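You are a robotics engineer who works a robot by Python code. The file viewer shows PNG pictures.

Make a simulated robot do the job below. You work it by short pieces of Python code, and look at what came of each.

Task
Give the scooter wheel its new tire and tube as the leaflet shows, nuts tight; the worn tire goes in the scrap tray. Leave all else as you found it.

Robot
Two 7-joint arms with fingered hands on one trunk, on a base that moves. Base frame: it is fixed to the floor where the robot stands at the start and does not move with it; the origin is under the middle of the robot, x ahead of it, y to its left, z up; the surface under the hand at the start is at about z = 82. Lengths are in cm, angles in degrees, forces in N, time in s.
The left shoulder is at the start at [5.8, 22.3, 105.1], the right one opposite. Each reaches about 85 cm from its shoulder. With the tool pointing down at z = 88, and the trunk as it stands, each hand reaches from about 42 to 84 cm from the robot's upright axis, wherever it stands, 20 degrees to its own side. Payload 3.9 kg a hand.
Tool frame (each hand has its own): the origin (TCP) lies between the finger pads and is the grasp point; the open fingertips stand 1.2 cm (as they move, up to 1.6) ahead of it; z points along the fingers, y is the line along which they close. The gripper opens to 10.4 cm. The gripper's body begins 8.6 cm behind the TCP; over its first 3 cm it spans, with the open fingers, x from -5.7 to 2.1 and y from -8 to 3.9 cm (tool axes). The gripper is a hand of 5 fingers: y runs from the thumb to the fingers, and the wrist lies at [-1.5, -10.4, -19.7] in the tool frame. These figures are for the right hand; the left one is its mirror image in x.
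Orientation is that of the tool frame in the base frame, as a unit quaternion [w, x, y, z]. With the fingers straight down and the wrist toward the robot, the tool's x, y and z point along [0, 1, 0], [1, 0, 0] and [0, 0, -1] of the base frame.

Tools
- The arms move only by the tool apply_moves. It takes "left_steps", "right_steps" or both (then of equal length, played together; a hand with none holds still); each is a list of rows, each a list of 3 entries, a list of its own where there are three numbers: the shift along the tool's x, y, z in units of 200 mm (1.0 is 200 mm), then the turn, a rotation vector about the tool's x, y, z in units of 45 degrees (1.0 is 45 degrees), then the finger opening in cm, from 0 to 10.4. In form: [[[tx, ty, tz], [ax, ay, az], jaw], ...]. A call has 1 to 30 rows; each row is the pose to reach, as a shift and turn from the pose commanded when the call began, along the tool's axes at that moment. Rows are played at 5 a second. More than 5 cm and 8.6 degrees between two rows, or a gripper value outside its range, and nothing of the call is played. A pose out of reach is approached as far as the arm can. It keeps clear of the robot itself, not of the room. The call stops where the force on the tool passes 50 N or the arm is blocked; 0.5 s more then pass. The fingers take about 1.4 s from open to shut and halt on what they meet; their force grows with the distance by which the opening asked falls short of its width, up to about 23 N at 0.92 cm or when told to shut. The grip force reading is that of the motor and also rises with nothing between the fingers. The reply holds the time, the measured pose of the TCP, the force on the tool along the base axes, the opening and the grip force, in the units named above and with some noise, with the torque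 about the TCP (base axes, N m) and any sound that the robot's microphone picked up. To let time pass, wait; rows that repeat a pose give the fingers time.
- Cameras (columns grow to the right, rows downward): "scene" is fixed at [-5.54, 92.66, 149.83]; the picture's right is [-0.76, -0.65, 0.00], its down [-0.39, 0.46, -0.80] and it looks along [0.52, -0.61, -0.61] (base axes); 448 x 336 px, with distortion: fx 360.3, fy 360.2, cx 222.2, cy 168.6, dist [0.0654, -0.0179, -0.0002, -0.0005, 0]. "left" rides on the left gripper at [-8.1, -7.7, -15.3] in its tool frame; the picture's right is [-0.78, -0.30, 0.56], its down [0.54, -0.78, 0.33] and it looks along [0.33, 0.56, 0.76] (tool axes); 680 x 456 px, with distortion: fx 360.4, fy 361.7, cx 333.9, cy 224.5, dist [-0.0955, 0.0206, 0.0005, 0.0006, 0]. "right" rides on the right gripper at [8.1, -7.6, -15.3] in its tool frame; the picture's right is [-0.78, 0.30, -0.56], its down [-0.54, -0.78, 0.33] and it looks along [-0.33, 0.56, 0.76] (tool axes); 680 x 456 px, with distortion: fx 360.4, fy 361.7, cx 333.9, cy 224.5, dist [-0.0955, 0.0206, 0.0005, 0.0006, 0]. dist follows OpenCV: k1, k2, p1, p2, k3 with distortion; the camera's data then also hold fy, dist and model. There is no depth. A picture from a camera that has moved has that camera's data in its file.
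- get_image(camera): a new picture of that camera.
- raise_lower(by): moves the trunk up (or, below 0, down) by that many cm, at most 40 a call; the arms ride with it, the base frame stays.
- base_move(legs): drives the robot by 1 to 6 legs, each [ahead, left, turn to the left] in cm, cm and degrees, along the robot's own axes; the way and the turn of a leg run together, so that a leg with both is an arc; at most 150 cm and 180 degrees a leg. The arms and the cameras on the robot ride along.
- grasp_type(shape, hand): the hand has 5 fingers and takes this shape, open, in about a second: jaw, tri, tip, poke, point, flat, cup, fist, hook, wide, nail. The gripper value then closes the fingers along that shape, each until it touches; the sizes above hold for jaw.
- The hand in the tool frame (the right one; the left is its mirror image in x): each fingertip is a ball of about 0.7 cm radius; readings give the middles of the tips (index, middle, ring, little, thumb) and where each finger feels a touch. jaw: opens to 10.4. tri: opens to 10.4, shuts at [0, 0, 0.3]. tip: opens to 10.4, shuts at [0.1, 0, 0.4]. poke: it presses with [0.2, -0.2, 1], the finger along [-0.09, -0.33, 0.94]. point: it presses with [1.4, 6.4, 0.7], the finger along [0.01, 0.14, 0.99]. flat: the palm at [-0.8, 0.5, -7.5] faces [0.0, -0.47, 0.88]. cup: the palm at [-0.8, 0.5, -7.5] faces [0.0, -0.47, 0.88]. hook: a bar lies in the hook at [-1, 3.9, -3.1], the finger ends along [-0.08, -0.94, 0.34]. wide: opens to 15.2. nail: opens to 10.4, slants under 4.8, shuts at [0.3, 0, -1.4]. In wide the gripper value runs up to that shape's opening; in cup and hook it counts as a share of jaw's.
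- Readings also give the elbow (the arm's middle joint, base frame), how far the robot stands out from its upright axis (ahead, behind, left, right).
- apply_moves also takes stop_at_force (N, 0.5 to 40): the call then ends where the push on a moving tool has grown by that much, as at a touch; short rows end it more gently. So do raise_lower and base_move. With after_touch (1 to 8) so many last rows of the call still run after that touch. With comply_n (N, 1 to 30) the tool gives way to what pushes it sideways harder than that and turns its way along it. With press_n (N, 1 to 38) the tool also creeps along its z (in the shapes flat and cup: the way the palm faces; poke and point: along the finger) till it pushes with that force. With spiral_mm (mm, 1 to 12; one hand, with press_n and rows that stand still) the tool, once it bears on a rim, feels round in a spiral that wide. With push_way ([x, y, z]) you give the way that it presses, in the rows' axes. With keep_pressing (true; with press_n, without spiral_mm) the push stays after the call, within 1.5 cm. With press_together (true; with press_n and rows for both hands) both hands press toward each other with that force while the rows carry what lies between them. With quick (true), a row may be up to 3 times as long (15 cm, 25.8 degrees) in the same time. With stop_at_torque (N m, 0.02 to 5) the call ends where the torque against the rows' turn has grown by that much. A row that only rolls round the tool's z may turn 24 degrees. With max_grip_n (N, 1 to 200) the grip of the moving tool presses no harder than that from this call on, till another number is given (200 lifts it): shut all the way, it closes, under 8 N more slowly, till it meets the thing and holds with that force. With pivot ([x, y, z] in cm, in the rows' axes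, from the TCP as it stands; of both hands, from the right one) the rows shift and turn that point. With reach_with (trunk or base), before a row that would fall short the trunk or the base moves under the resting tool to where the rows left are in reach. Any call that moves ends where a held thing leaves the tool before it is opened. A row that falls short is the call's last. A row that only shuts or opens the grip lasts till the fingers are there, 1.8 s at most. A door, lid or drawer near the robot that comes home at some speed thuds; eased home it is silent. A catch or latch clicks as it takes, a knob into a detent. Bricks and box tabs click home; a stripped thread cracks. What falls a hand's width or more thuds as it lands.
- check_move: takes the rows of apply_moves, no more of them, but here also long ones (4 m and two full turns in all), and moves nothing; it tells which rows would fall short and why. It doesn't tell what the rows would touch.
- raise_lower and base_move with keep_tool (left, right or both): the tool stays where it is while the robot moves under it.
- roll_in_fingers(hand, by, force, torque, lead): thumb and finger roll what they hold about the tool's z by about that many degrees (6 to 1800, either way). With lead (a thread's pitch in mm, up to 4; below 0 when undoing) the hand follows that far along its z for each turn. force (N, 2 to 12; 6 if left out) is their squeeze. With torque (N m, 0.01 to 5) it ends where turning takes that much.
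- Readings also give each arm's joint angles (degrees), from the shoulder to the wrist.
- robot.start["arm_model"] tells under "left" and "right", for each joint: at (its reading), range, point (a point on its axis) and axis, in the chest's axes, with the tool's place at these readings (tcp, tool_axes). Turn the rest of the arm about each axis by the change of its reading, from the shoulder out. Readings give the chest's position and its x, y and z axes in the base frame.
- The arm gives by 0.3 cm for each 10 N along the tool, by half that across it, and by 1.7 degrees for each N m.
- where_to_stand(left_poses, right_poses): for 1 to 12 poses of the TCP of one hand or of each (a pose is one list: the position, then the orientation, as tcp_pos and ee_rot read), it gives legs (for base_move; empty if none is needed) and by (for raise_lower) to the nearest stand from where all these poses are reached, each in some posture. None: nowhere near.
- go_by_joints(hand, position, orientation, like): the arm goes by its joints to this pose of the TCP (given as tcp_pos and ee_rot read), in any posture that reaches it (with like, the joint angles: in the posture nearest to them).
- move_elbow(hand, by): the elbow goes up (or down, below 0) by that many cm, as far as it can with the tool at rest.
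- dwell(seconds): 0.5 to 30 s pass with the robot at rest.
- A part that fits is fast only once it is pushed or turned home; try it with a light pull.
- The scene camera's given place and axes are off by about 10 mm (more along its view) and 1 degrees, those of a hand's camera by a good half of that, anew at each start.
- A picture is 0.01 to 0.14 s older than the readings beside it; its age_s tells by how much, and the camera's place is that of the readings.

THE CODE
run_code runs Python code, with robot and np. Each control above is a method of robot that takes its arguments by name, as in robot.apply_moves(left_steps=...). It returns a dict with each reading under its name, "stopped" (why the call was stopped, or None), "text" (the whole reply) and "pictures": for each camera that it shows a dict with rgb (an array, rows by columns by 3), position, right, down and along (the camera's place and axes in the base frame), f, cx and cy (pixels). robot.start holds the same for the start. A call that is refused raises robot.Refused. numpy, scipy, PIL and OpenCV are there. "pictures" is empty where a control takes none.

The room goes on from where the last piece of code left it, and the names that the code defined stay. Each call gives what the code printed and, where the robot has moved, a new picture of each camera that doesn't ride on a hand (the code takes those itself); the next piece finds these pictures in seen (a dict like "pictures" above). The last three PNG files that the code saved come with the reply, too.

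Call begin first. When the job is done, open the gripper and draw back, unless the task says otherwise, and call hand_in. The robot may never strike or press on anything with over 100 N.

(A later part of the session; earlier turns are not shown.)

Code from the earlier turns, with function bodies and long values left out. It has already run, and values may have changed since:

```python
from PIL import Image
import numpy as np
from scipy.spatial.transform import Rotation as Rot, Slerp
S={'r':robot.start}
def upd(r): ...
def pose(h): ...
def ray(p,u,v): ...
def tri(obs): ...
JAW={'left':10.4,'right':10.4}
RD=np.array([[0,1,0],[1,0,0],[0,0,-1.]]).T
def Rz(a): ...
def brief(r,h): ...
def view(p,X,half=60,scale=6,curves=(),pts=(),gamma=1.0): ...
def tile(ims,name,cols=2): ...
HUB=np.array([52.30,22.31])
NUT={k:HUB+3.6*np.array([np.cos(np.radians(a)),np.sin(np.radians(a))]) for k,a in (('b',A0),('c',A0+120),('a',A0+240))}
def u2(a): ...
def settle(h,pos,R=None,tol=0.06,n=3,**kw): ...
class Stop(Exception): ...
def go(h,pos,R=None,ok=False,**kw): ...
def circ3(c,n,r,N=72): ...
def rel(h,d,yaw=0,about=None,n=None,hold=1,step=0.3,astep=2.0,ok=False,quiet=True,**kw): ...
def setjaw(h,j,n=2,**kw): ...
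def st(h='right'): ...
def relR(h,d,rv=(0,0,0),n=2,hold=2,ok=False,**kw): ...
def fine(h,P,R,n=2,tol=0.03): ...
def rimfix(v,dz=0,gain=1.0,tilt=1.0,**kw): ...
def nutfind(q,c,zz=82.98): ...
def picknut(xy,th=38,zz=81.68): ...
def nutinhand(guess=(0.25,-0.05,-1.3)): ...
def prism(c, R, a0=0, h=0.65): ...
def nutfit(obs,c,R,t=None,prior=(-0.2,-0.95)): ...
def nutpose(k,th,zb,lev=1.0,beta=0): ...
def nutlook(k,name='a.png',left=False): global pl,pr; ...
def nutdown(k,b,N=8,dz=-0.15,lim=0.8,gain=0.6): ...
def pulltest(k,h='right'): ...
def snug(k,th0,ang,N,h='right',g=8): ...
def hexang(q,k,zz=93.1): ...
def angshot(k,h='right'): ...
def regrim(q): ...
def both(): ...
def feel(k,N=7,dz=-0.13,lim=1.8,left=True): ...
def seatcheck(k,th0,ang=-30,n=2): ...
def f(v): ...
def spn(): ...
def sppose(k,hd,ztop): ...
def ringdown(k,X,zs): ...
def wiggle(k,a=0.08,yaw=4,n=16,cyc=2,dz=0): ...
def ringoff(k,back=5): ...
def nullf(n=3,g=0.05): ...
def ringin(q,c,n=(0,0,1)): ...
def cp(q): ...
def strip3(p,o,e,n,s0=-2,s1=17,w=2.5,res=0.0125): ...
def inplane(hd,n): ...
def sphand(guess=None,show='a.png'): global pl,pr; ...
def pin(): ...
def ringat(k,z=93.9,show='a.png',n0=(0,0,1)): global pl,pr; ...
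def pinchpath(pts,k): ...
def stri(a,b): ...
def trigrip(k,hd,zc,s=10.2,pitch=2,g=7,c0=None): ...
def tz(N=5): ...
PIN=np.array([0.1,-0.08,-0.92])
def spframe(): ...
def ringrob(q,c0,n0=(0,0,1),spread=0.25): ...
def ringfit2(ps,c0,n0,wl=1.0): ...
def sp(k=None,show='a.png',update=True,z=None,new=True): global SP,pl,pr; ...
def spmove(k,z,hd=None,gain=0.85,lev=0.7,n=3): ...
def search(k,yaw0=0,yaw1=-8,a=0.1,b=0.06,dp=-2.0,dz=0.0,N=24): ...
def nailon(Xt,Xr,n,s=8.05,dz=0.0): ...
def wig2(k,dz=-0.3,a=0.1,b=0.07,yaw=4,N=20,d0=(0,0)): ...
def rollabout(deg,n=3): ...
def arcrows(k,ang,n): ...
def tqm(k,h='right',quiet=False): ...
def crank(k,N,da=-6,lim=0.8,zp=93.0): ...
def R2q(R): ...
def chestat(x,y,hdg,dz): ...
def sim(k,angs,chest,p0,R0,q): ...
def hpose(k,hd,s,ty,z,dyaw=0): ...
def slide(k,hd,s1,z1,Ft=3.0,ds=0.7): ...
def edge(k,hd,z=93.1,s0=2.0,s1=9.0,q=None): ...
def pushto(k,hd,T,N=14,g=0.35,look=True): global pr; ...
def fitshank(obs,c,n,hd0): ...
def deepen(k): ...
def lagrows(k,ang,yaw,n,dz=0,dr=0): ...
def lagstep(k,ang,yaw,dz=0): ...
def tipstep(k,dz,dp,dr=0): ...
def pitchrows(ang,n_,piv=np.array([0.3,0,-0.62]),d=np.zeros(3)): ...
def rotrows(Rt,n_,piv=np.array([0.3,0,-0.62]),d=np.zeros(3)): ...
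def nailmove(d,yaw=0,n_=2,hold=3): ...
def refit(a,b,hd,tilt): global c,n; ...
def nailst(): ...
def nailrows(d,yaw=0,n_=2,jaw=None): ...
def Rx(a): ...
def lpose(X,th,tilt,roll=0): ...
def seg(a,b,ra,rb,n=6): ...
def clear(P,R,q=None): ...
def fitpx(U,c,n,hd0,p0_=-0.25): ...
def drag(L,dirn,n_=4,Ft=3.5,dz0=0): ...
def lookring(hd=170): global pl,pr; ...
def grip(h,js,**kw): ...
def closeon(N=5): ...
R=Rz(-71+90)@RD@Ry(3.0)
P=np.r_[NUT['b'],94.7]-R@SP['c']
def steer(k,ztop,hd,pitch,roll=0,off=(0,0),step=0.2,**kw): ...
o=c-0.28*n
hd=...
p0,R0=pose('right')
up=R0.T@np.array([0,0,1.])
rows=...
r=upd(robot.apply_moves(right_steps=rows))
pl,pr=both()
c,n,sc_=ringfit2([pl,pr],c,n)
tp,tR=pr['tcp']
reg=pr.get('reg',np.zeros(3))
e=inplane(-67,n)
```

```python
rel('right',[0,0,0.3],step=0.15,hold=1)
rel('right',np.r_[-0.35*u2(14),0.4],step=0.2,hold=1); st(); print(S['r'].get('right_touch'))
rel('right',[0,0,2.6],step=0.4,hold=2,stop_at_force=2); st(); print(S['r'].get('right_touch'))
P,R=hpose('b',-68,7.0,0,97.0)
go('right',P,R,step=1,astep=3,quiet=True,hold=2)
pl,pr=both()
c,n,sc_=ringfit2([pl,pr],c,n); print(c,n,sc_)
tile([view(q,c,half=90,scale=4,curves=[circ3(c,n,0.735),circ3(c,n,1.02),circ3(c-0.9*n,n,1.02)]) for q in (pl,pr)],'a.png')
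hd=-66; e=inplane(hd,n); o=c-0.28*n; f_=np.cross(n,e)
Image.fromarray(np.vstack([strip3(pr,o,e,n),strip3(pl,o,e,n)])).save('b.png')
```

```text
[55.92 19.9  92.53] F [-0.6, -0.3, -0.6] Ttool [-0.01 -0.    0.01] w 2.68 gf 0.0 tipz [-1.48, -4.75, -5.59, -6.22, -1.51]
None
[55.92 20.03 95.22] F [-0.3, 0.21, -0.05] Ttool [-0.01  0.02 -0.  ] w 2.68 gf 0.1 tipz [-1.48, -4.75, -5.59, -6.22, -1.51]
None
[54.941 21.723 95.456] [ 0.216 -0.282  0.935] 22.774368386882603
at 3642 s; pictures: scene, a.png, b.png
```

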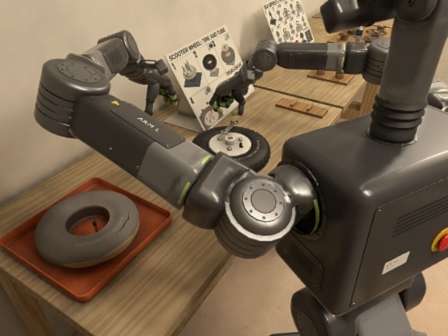

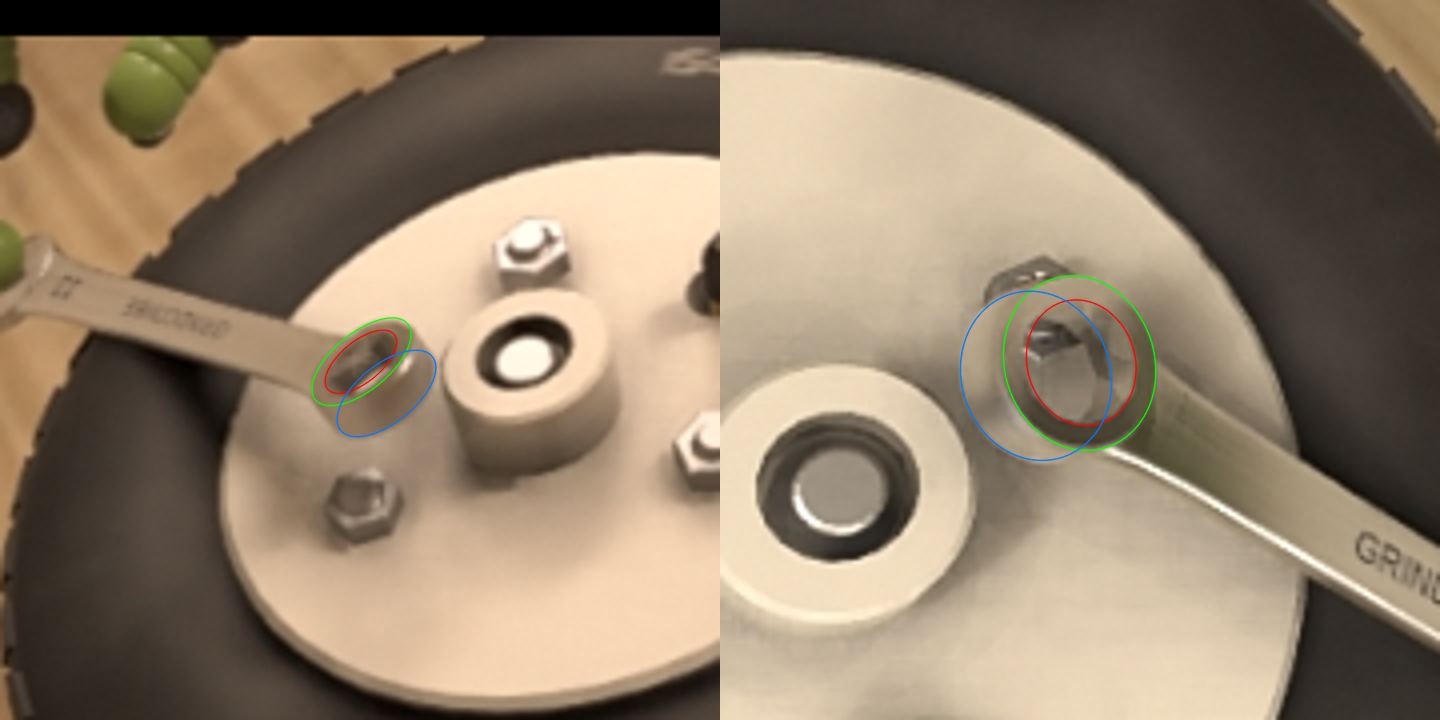

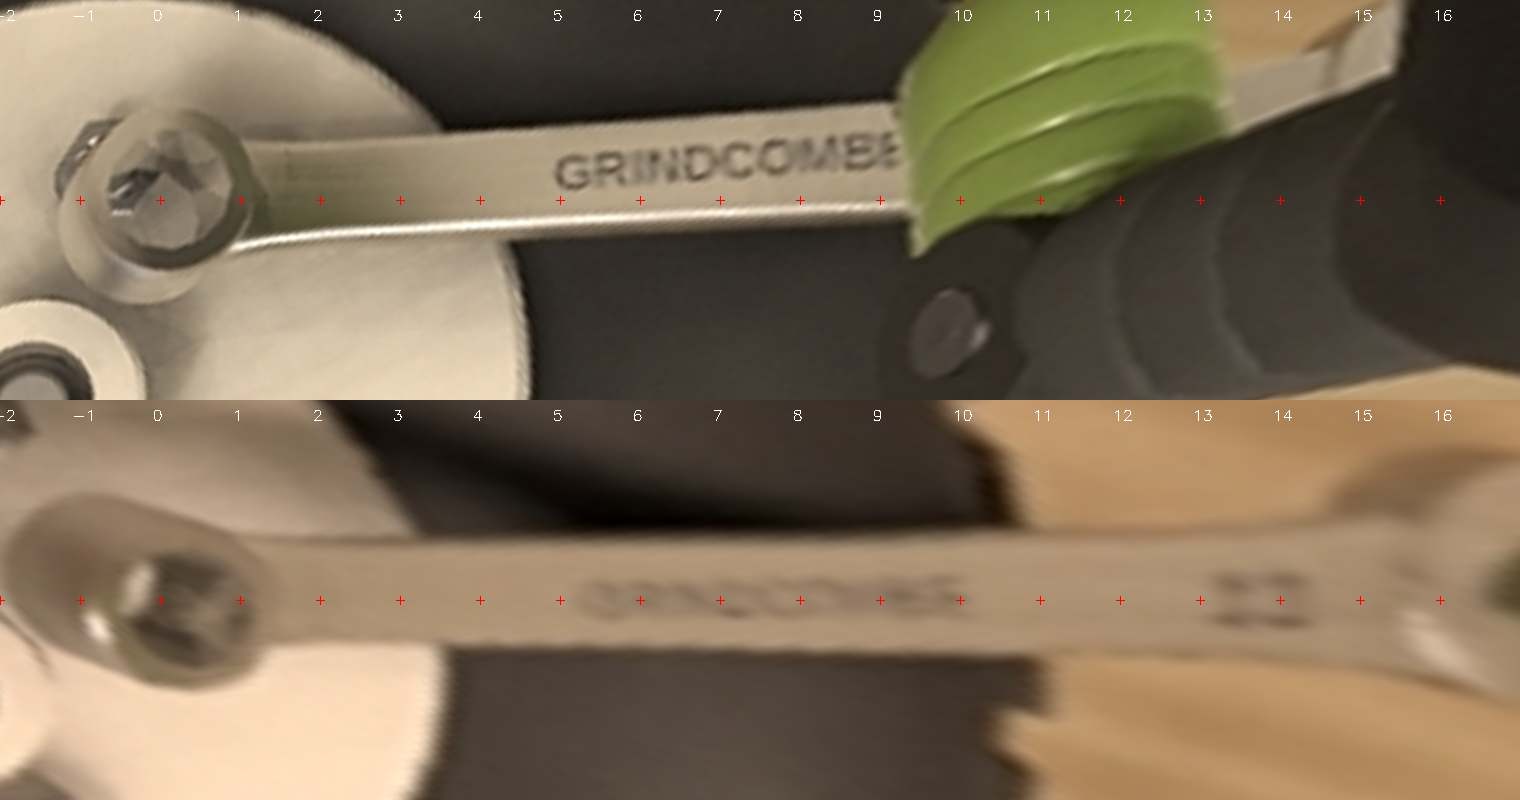

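```python
n1=np.array([0.19,-0.255,0.948]); n1/=np.linalg.norm(n1)
ee,nn,oo=fitshank([(pr,(4.95,0.33),4.7),(pr,(9.3,0.63),8.77),(pl,(5.3,0.0),4.7),(pl,(10.05,0.08),8.77),(pl,(13.75,0.0),11.8)],c,n1,-66)
ff=np.cross(nn,ee); print(ee,nn,oo); cm=oo+7.5*ee; print('CoM',cm,np.linalg.norm(cm[:2]-HUB[:2]))
Image.fromarray(np.vstack([strip3(pr,oo,ee,nn),strip3(pl,oo,ee,nn)])).save('b.png')
```

```text
hd -63.3 pitch -16.7 [-0.022  0.007  0.002] [-0.1 -0.2  0.9  0.2  0.1  0.2  0.6 -0.3  0.2  0.6 -0.2  0.1  0. ]
[ 0.43  -0.856 -0.287] [ 0.178 -0.231  0.957] [54.869 21.795 95.19 ]
CoM [58.097 15.376 93.039] 9.038100071052908
at 3642 s; pictures: b.png
```

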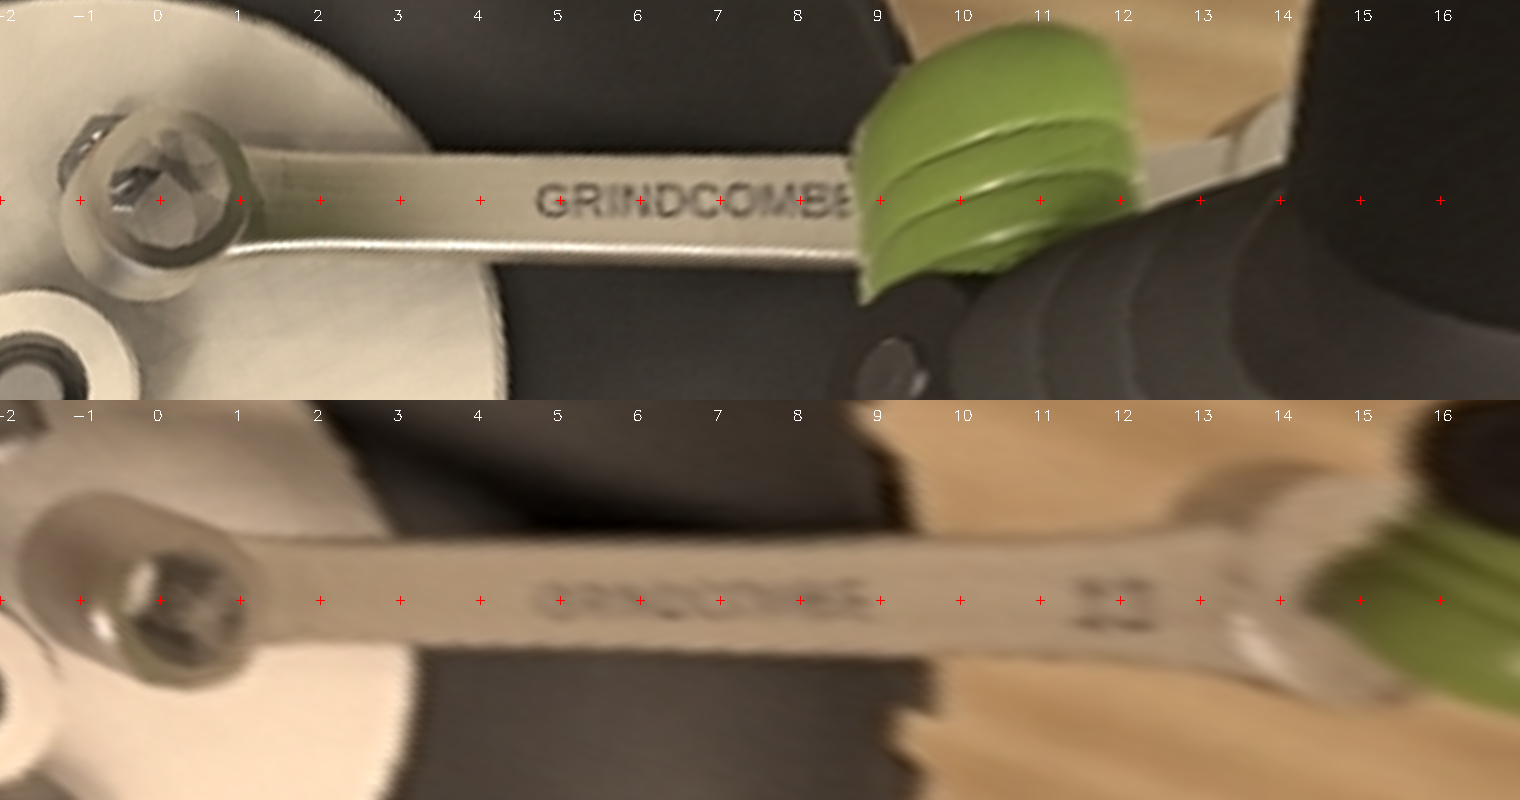

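```python
n,top=nailon(oo+6.8*ee,oo+0.25*nn,nn,s=8.0)
pl,pr=both()
Image.fromarray(np.vstack([strip3(pr,oo,ee,nn),strip3(pl,oo,ee,nn)])).save('b.png')
print(S['r']['right_mean force'],S['r'].get('right_touch'))
```

```text
L 6.799999999999999 e.n 6.107427181085573e-17
[58.265 15.172 91.808]
[58.4  15.12 92.39] F [-0.3, 0.2, -0.1] Ttool [-0.01  0.02 -0.01] w 2.44 gf 0.1 tipz [-1.42, -4.75, -5.44, -6.08, -1.49]
[58.34 15.18 91.67] F [0.7, 0.2, 1.0] Ttool [-0.03  0.01  0.01] w 2.47 gf 0.2 tipz [-1.42, -4.75, -5.44, -6.08, -1.49]
[-0.065  0.077  0.121] [[0.53, 1.51, -0.69], None, None, None, None]
[1.33, -0.12, 1.82] [[0.5, 1.47, -0.71], None, None, None, None]
at 3657 s; pictures: scene, b.png
```

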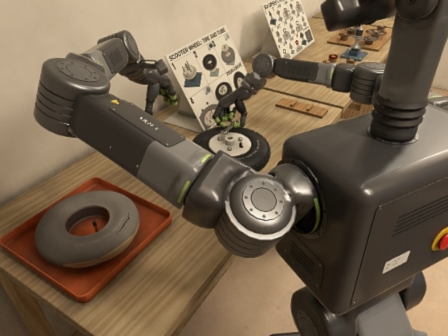

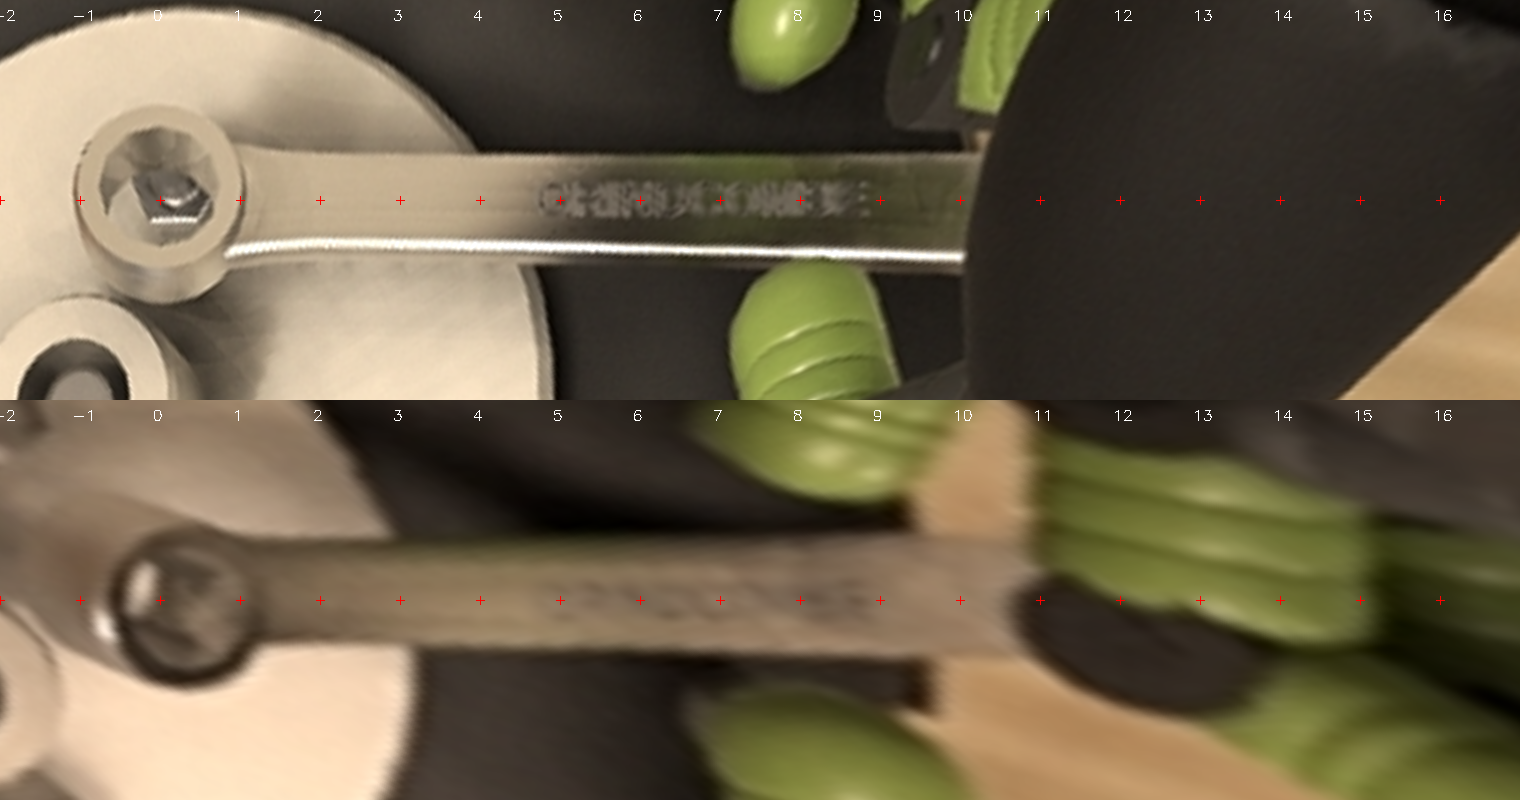

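```python
relR('right',-0.06*n,n=1,hold=3); st(); print(S['r'].get('right_touch'))
closeon()
relR('right',0.6*n,n=4,hold=3); st(); print(S['r'].get('right_touch'))
SP={'c':np.array([8.1,-0.1,-1.55]),'n':np.array([0,0,-1.])}
sp('b')
```

```text
[58.22 15.32 91.59] F [0.36, -0.22, 3.75] Ttool [-0.07 -0.    0.01] w 2.4 gf 0.0 tipz [-1.36, -4.75, -5.44, -6.08, -1.49]
[[0.4, 1.53, -0.69], None, None, None, None]
right t 3662.1 pos [58.18, 15.33, 91.62] q [-0.139, 0.513, 0.845, 0.055] F [-0.1, -0.7, 5.0] T [0.01, -0.03, 0.0] w 0.88 gf 5.4 stop None
   >> left_mean force: [-0.04, -0.04, -0.02]
   >> right_mean force: [1.45, -0.14, 4.31]
   >> right_touch: [[0.22, 0.52, -0.88], -, -, -, [0.13, -1.02, -0.86]]
   >> right joints allow a turn about the tool's z of: [120.0, -30.0]
   tips [[0.4, 0.86, -1.51], [-0.95, -0.39, -5.49], [-2.52, -0.63, -6.26], [-3.65, -0.76, -6.8], [0.34, -1.5, -1.5]]
[58.2  15.3  91.59] F [0.46, -0.75, 4.62] Ttool [ 0.01  0.01 -0.01] w 0.84 gf 5.1 tipz [-1.51, -5.71, -6.41, -6.82, -1.5]
[[0.18, 0.57, -1.02], None, None, None, [0.24, -1.03, -1.01]]
[58.29 15.17 92.04] F [-0.22, -0.12, -0.78] Ttool [-0.03 -0.01 -0.01] w 0.84 gf 3.7 tipz [-1.37, -5.46, -6.16, -6.7, -1.51]
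[[0.2, 0.26, -0.97], None, None, None, [0.29, -1.15, -0.8]]
off [-1.72 -1.34] z 96.06 hd -57.3 pitch 20.9 roll -1.9 | tool [ 8.33 -0.89 -1.63] [-0.08 -0.05] sc 16.4 pin 92.94 w 0.84 F [-0.14, -0.14, -0.82] [-1.03, -0.77]
at 3667 s; pictures: scene, a.png
```

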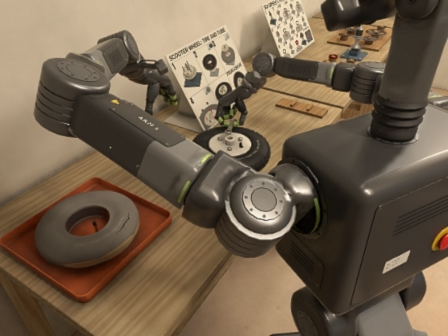

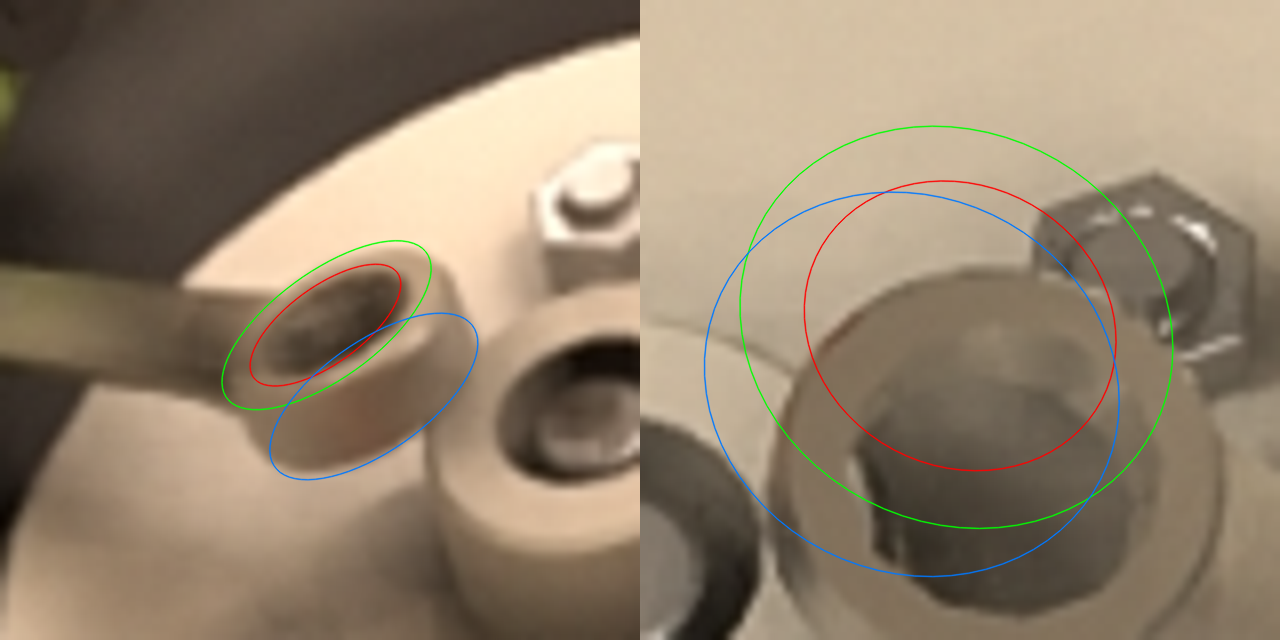

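```python
def tpick(i,x,y):
    vs,cols,w,h=S['tile']; p,u0,v0,sc=vs[i]; return (p,u0+(x-(i%cols)*w+0.5)/sc-0.5,v0+(y-(i//cols)*h+0.5)/sc-0.5)
def resp(a,b,k='b',n0=None):
    global SP
    X,res=tri([tpick(0,*a),tpick(1,*b)]); print(X,res)
    tp,tR=pr['tcp']; tp=tp+pr.get('reg',np.zeros(3))
    SP={'c':tR.T@(X-tp),'n':np.array([0,0,-1.]) if n0 is None else n0}
    return sp(k,new=False)
resp((340,320),(1010,465))
```

```text
[53.983 20.991 95.5  ] [0.05, 0.05]
off [-1.86 -1.82] z 95.49 hd -54.3 pitch 14.5 roll -6.0 | tool [ 7.81 -1.21 -1.17] [ 0.03 -0.12] sc 21.8 pin 92.94 w 0.84 F [-0.14, -0.14, -0.82] [-1.03, -0.77]
at 3667 s; pictures: a.png
```

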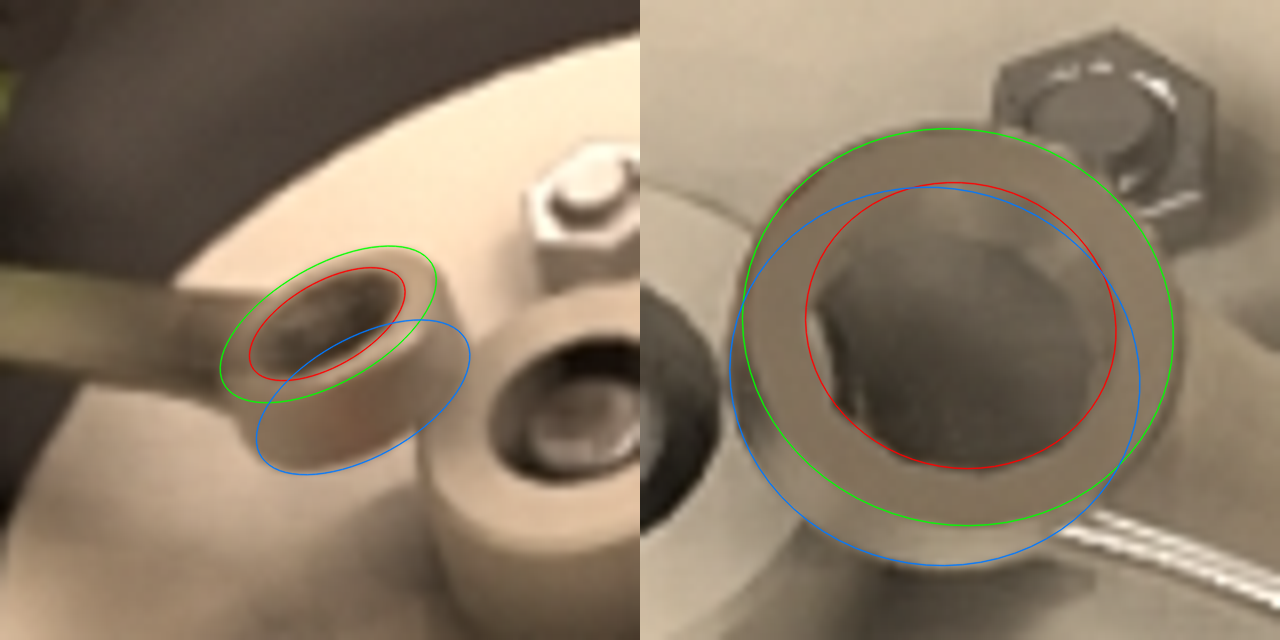

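```python
def spto(k,z,hd,pitch,roll=0,off=(0,0),n=6,gain=1.0,rg=1.0):
    c,nn,h0=S['ring']; p0,R0=pose('right')
    r0=np.degrees(nn[:2]@u2(h0+90)); roll=r0+(roll-r0)*rg
    def fr(hd,n_):
        e=inplane(hd,n_); return np.c_[e,np.cross(n_,e),n_]
    v=np.radians(pitch)*u2(hd)+np.radians(roll)*u2(hd+90); n1=np.r_[v,np.sqrt(1-v@v)]
    rv=Rot.from_matrix(fr(hd,n1)@fr(h0,nn).T).as_rotvec()
    d=np.r_[(NUT[k]+np.array(off)-c[:2])*gain,z-c[2]]; rows=[]
    for i in range(1,n+1):
        Q=Rot.from_rotvec(rv*i/n).as_matrix(); pk=c+Q@(p0-c)+d*i/n
        rows.append([list(R0.T@(pk-p0)/20),list(np.degrees(R0.T@rv)*i/n/45),0.0])
    print('pin ->',(pk+Q@R0@PIN).round(2))
    r=upd(robot.apply_moves(right_steps=rows+[rows[-1]]*3))
    if r['stopped']: brief(r,'right'); raise Stop(r['stopped'])
spto('b',95.2,-73,12,roll=-2,n=12)
sp('b')
```

```text
pin -> [58.05 15.63 93.  ]
off [0.04 0.01] z 95.23 hd -73.0 pitch 13.4 roll -2.2 | tool [ 7.85 -1.25 -1.22] [ 0.   -0.12] sc 21.3 pin 92.97 w 0.84 F [0.06, 0.39, -0.51] [-1.09, -0.82]
at 3674 s; pictures: scene, a.png
```

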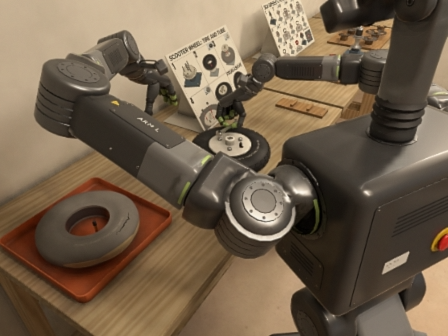

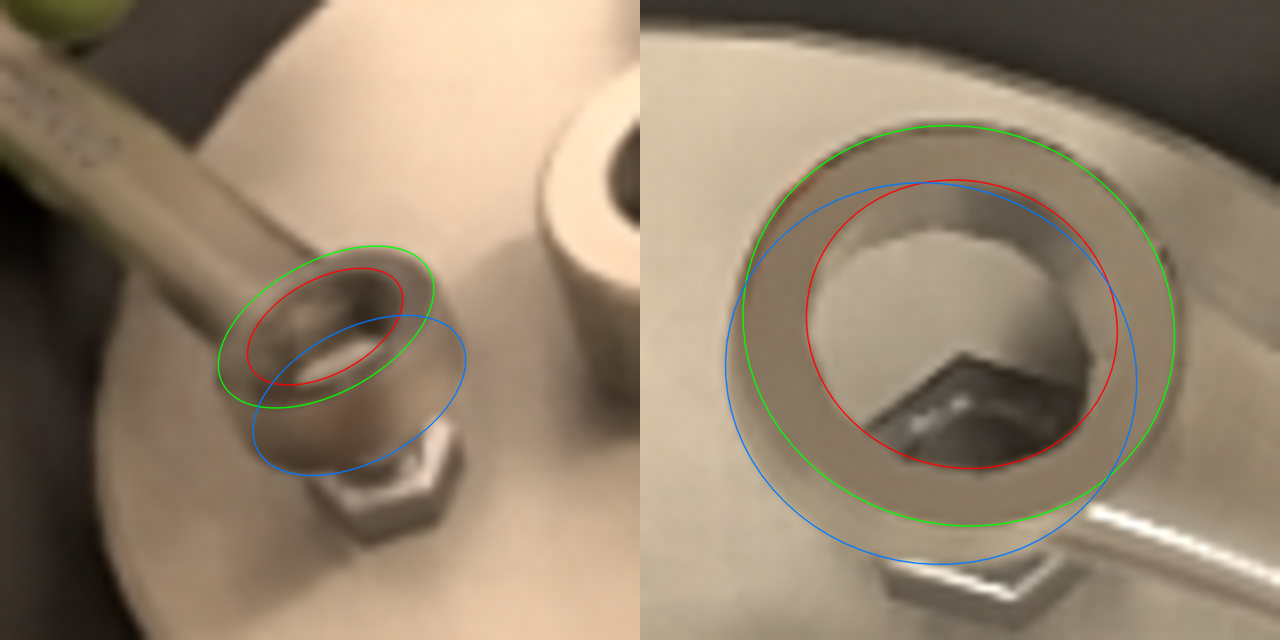

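```python
spto('b',94.3,-72,6.3,roll=0,off=0.08*u2(-72),n=7)
sp('b')
print(hexang(pr,'b'))
```

```text
pin -> [58.27 15.36 93.  ]
off [ 0.02 -0.06] z 94.34 hd -71.7 pitch 7.8 roll 0.2 | tool [ 7.88 -1.35 -1.24] [-0.02 -0.12] sc 24.4 pin 92.98 w 0.84 F [0.02, -0.12, -0.9] [-1.0, -0.77]
27.0
at 3680 s; pictures: scene, a.png
```

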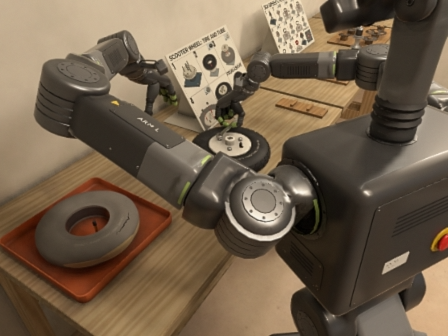

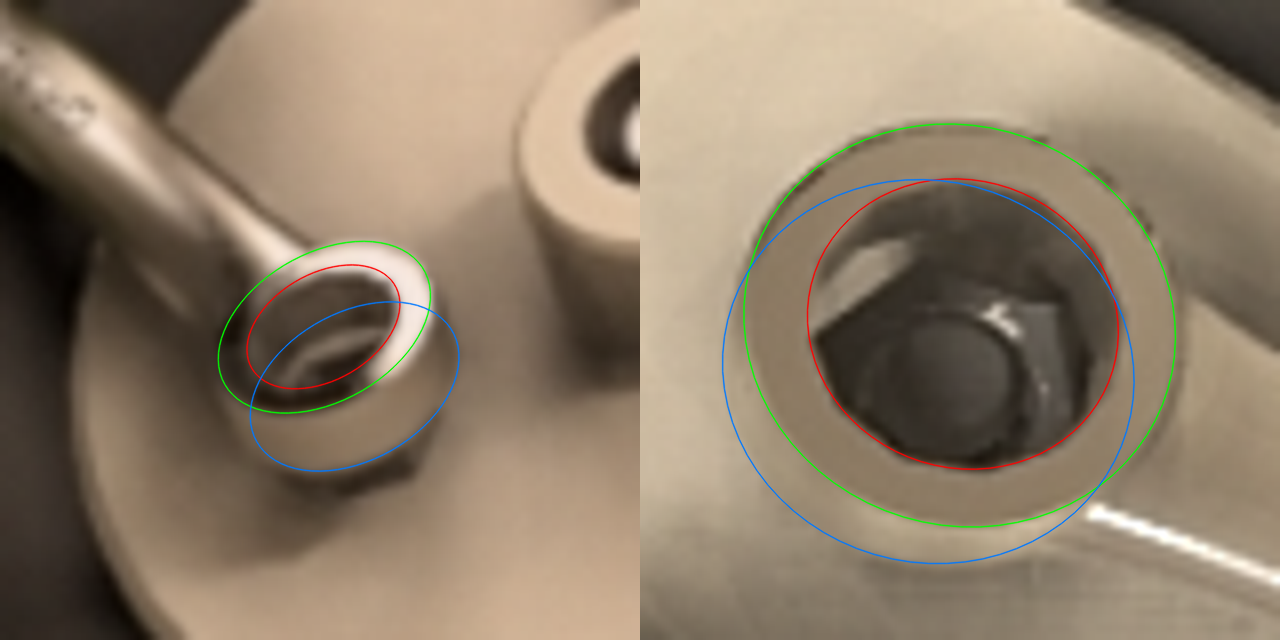

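```python
spto('b',93.8,-71.5,3.6,roll=0,off=0.04*u2(-72),n=6,gain=0.8)
sp('b')
```

```text
pin -> [58.46 15.38 93.01]
off [ 0.03 -0.12] z 94.10 hd -72.2 pitch 3.9 roll -8.9 | tool [ 7.75 -1.26 -1.46] [-0.05 -0.26] sc 25.3 pin 93.09 w 0.41 F [-0.31, -0.17, -0.73] [-1.12, -0.73]
at 3686 s; pictures: scene, a.png
```

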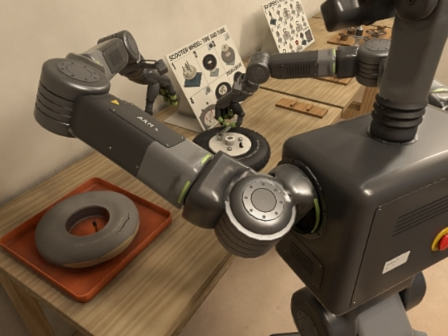

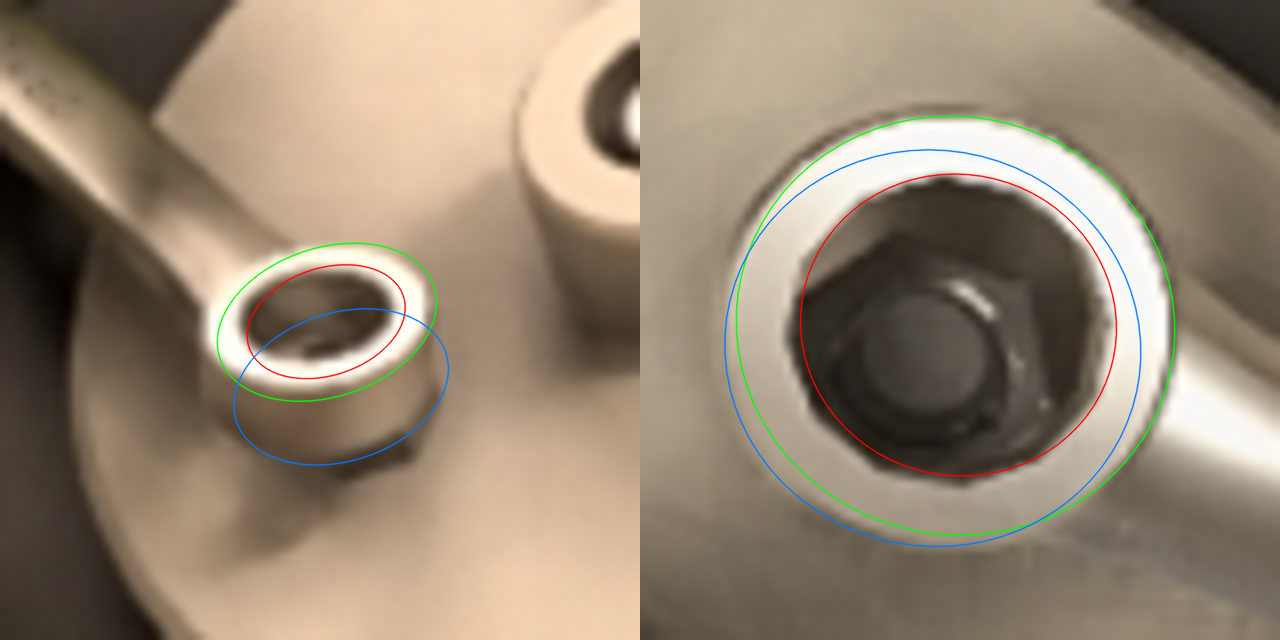

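```python
rel('right',[0,0,-0.22],yaw=-2.5,about=NUT['b'],n=3,hold=2); st(); print(S['r'].get('right_touch'))
r=grip('right',[0.7,1.0,1.4,1.8,2.2,2.4,2.4])
sp('b',z=93.8,update=False)
```

```text
[57.9  15.28 91.97] F [-0.41, 0.3, -0.59] Ttool [-0.01 -0.01 -0.04] w 0.21 gf 2.7 tipz [-1.32, -5.46, -6.16, -6.56, -1.5]
[[0.2, 0.28, -0.98], None, None, None, [0.03, -0.91, -0.69]]
right t 3691.8 pos [57.91, 15.28, 91.99] q [-0.055, 0.658, 0.75, -0.034] F [-0.5, -0.2, -1.0] T [0.01, -0.01, -0.03] w 2.45 gf 0.0 stop None
   >> left_mean force: [0.04, 0.11, 0.04]
   >> right_mean force: [-0.12, -0.12, -0.21]
   >> right joints allow a turn about the tool's z of: [110.0, -60.0]
   tips [[0.28, 1.91, -1.38], [-0.9, -0.4, -4.83], [-2.46, -0.74, -5.63], [-3.62, -0.75, -6.19], [0.29, -1.9, -1.52]]
off [0.12 0.05] z 93.99 hd -75.6 pitch -3.0 roll -5.0 | tool [ 7.84 -1.13 -1.58] [ 0.08 -0.21] sc 15.5 pin 92.92 w 2.45 F [0.33, -0.15, 0.19] None
at 3694 s; pictures: scene, a.png
```

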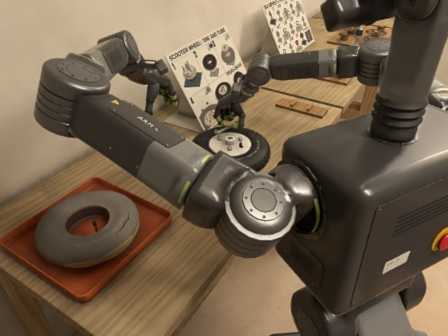

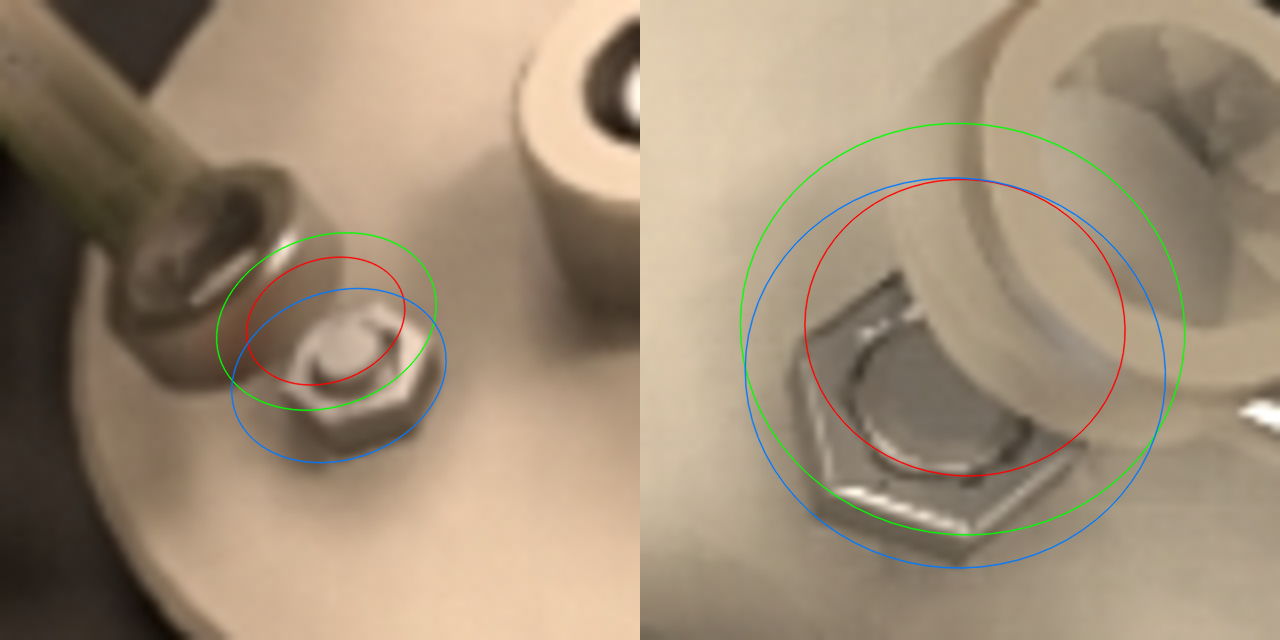

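```python
X,res=tri([tpick(0,205,243),tpick(1,1210,165)]); print(X,res)
c,n,sc_=ringfit2([pl,pr],X,np.array([0.2,-0.24,0.95])); print(c,n,sc_)
tile([view(q,c,half=50,scale=8,curves=[circ3(c,n,0.735),circ3(c,n,1.02),circ3(c-0.9*n,n,1.02)]) for q in (pl,pr)],'a.png')
hd=-74; e=inplane(hd,n); o=c-0.28*n; f_=np.cross(n,e)
Image.fromarray(np.vstack([strip3(pr,o,e,n),strip3(pl,o,e,n)])).save('b.png')
print(hexang(pl,'b'),hexang(pr,'b'))
```

```text
[56.745 22.436 95.374] [0.08, 0.08]
[56.768 22.452 95.286] [ 0.21  -0.236  0.949] 22.151687770044575
55.5 48.0
at 3694 s; pictures: a.png, b.png
```

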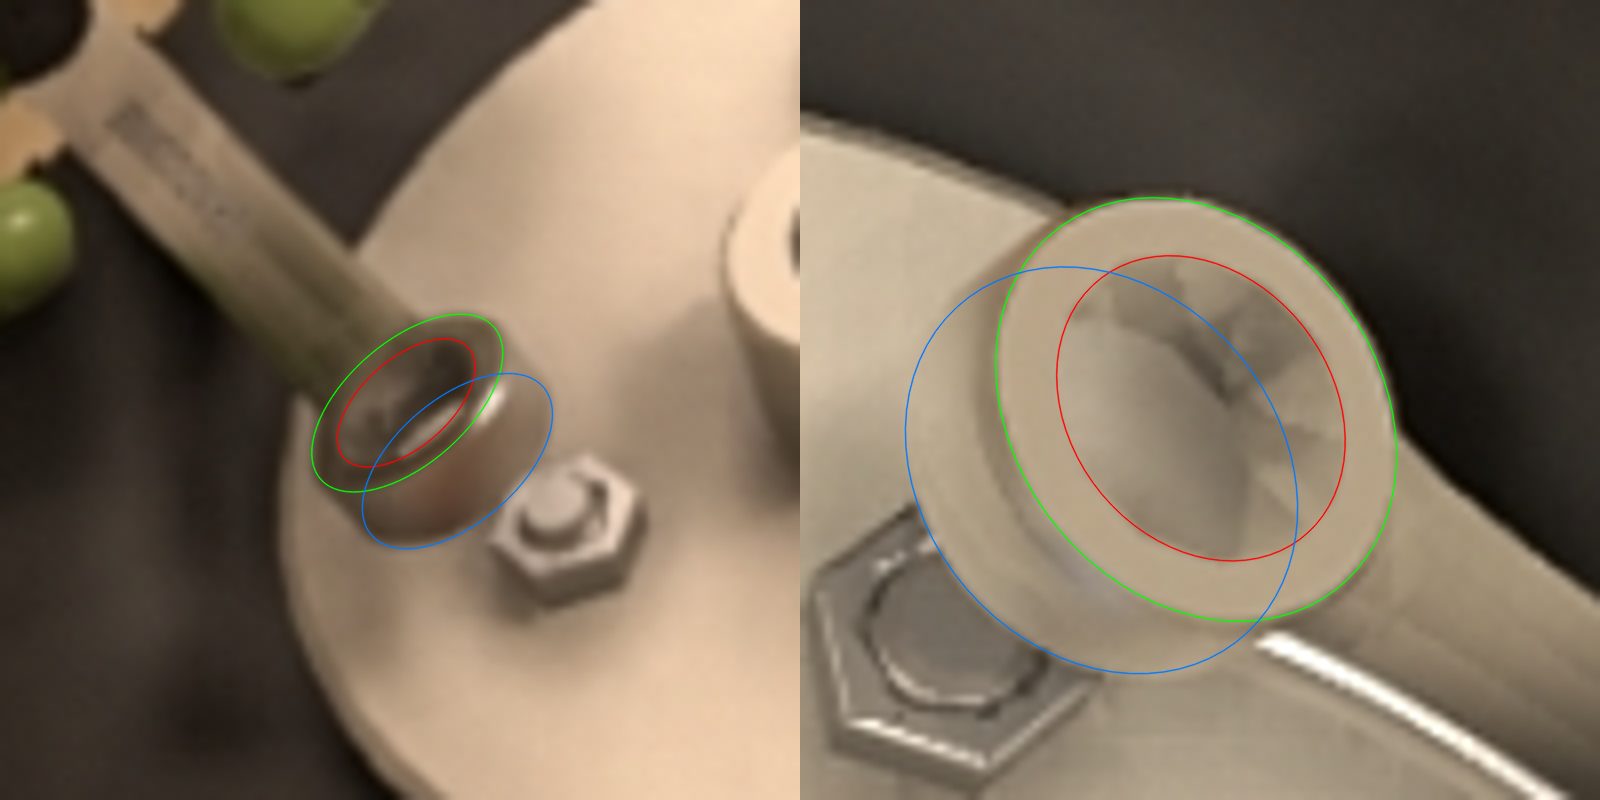

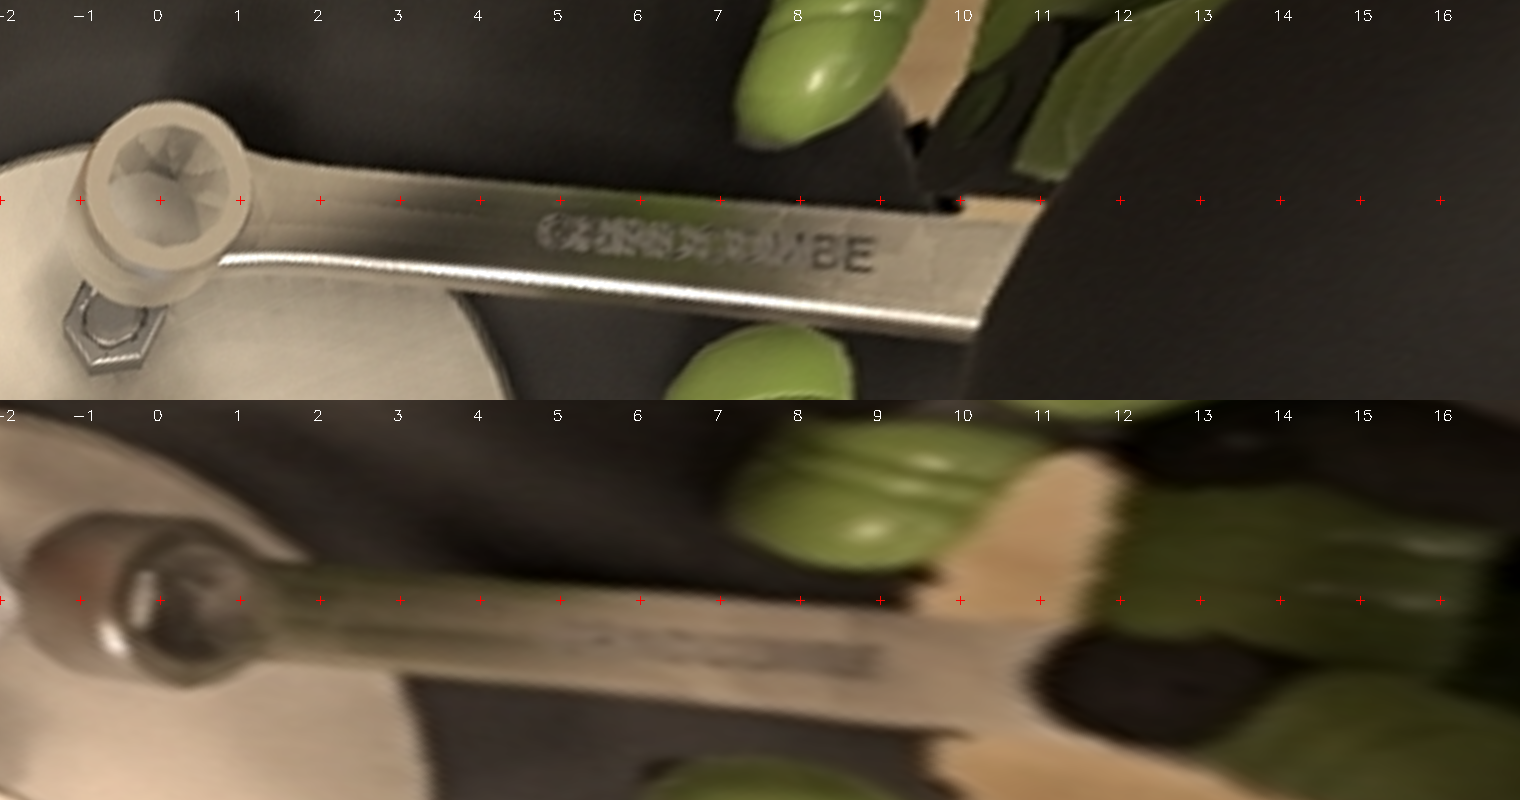

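```python
for x,y in ((815,580),(850,720),(985,765),(1100,680)):
    p_,u_,v_=tpick(1,x,y); o_,d_=ray(p_,u_,v_); Q=o_+d_*(93.05-o_[2])/d_[2]; d=Q[:2]-NUT['b']; print(d.round(2),np.linalg.norm(d).round(2),(np.degrees(np.arctan2(d[1],d[0]))%60).round(1))
ee,nn,oo=fitshank([(pr,(4.72,-0.42),4.7),(pr,(8.93,-0.7),8.77),(pl,(9.0,-0.75),8.77)],c,n,-78)
ff=np.cross(nn,ee); print(ee,nn,oo); cm=oo+7.5*ee; print('CoM',cm,np.linalg.norm(cm[:2]-HUB[:2]))
rel('right',[0,0,5.0],step=0.5,hold=2,stop_at_force=2); st()
r=upd(robot.grasp_type(shape='tip',hand='right')); print(r['stopped']); JAW['right']=10.4
r=grip('right',[0.6,0.6,0.6],max_grip_n=20)
```

```text
[-0.19  0.68] 0.71 45.9
[-0.65  0.1 ] 0.66 51.2
[-0.42 -0.54] 0.68 52.0
[ 0.3 -0.7] 0.76 52.9
hd -78.7 pitch -14.8 [-0.043 -0.014 -0.044] [ 0.4 -0.2 -0.3 -0.2  0.3 -0.4 -0.3 -0.1 -0.4]
[ 0.189 -0.948 -0.256] [ 0.206 -0.217  0.954] [56.667 22.498 94.975]
CoM [58.084 15.389 93.053] 9.019777356085019
[57.95 15.26 96.9 ] F [-0.27, -0.58, 0.26] Ttool [ 0.   -0.02  0.  ] w 2.43 gf 0.0 tipz [-1.38, -4.83, -5.63, -6.19, -1.52]
None
right t 3702.7 pos [57.95, 15.27, 96.87] q [-0.055, 0.658, 0.75, -0.034] F [0.1, -0.7, -0.7] T [0.0, 0.01, 0.01] w 0.63 gf 0.0 stop None
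   >> left_mean force: [-0.03, 0.13, 0.02]
   >> right_mean force: [-0.05, 0.08, 0.13]
   >> right joints allow a turn about the tool's z of: [110.0, -60.0]
   tips [[0.06, 0.77, 0.24], [-0.9, -0.4, -4.83], [-2.46, -0.74, -5.63], [-3.62, -0.75, -6.19], [0.08, -0.86, 0.19]]
at 3703 s; pictures: scene
```

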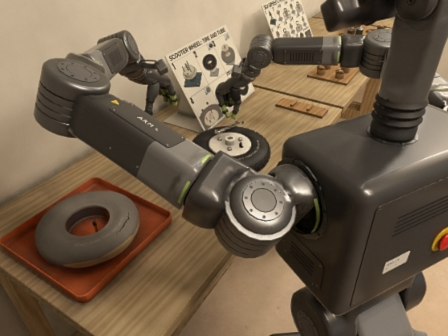

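```python
setjaw('right',0.8,n=4); print(S['r']['right_fingertips'],S['r']['right_gripper_width'])
t=np.array(S['r']['right_fingertips']); VA=np.r_[(t[0,:2]+t[4,:2])/2,(t[0,2]+t[4,2])/2+0.5]; print(VA)
RV=Rz(-75+90)@RD
def vgo(X,**kw): return go('right',np.array(X)-RV@VA,RV,quiet=True,**kw)
def vpos(): p,R=pose('right'); return p+R@VA
X0=oo+2.5*ee
vgo(X0+[0,0,2.2],step=1,astep=3,hold=1); vgo(X0+[0,0,0.6],step=0.3,hold=2); settle('right',X0+[0,0,0.6]-RV@VA,RV,tol=0.06,n=2); st(); print(vpos(),X0)
pl,pr=both()
tile([view(q,X0,half=70,scale=6,pts=[X0,vpos()]) for q in (pl,pr)],'a.png')
```

```text
[[0.05, 1.02, 0.38], [-0.86, -0.33, -4.68], [-2.47, -0.74, -5.49], [-3.62, -0.75, -6.19], [-0.05, -1.3, 0.24]] 0.98
[ 0.   -0.14  0.81]
[57.35 20.06 95.71] F [-0.3, -0.3, -0.4] Ttool [ 0.01  0.   -0.03] w 0.98 gf 0.0 tipz [0.38, -4.68, -5.49, -6.19, 0.24]
[57.212 20.025 94.9  ] [57.139 20.128 94.335]
at 3714 s; pictures: scene, a.png
```

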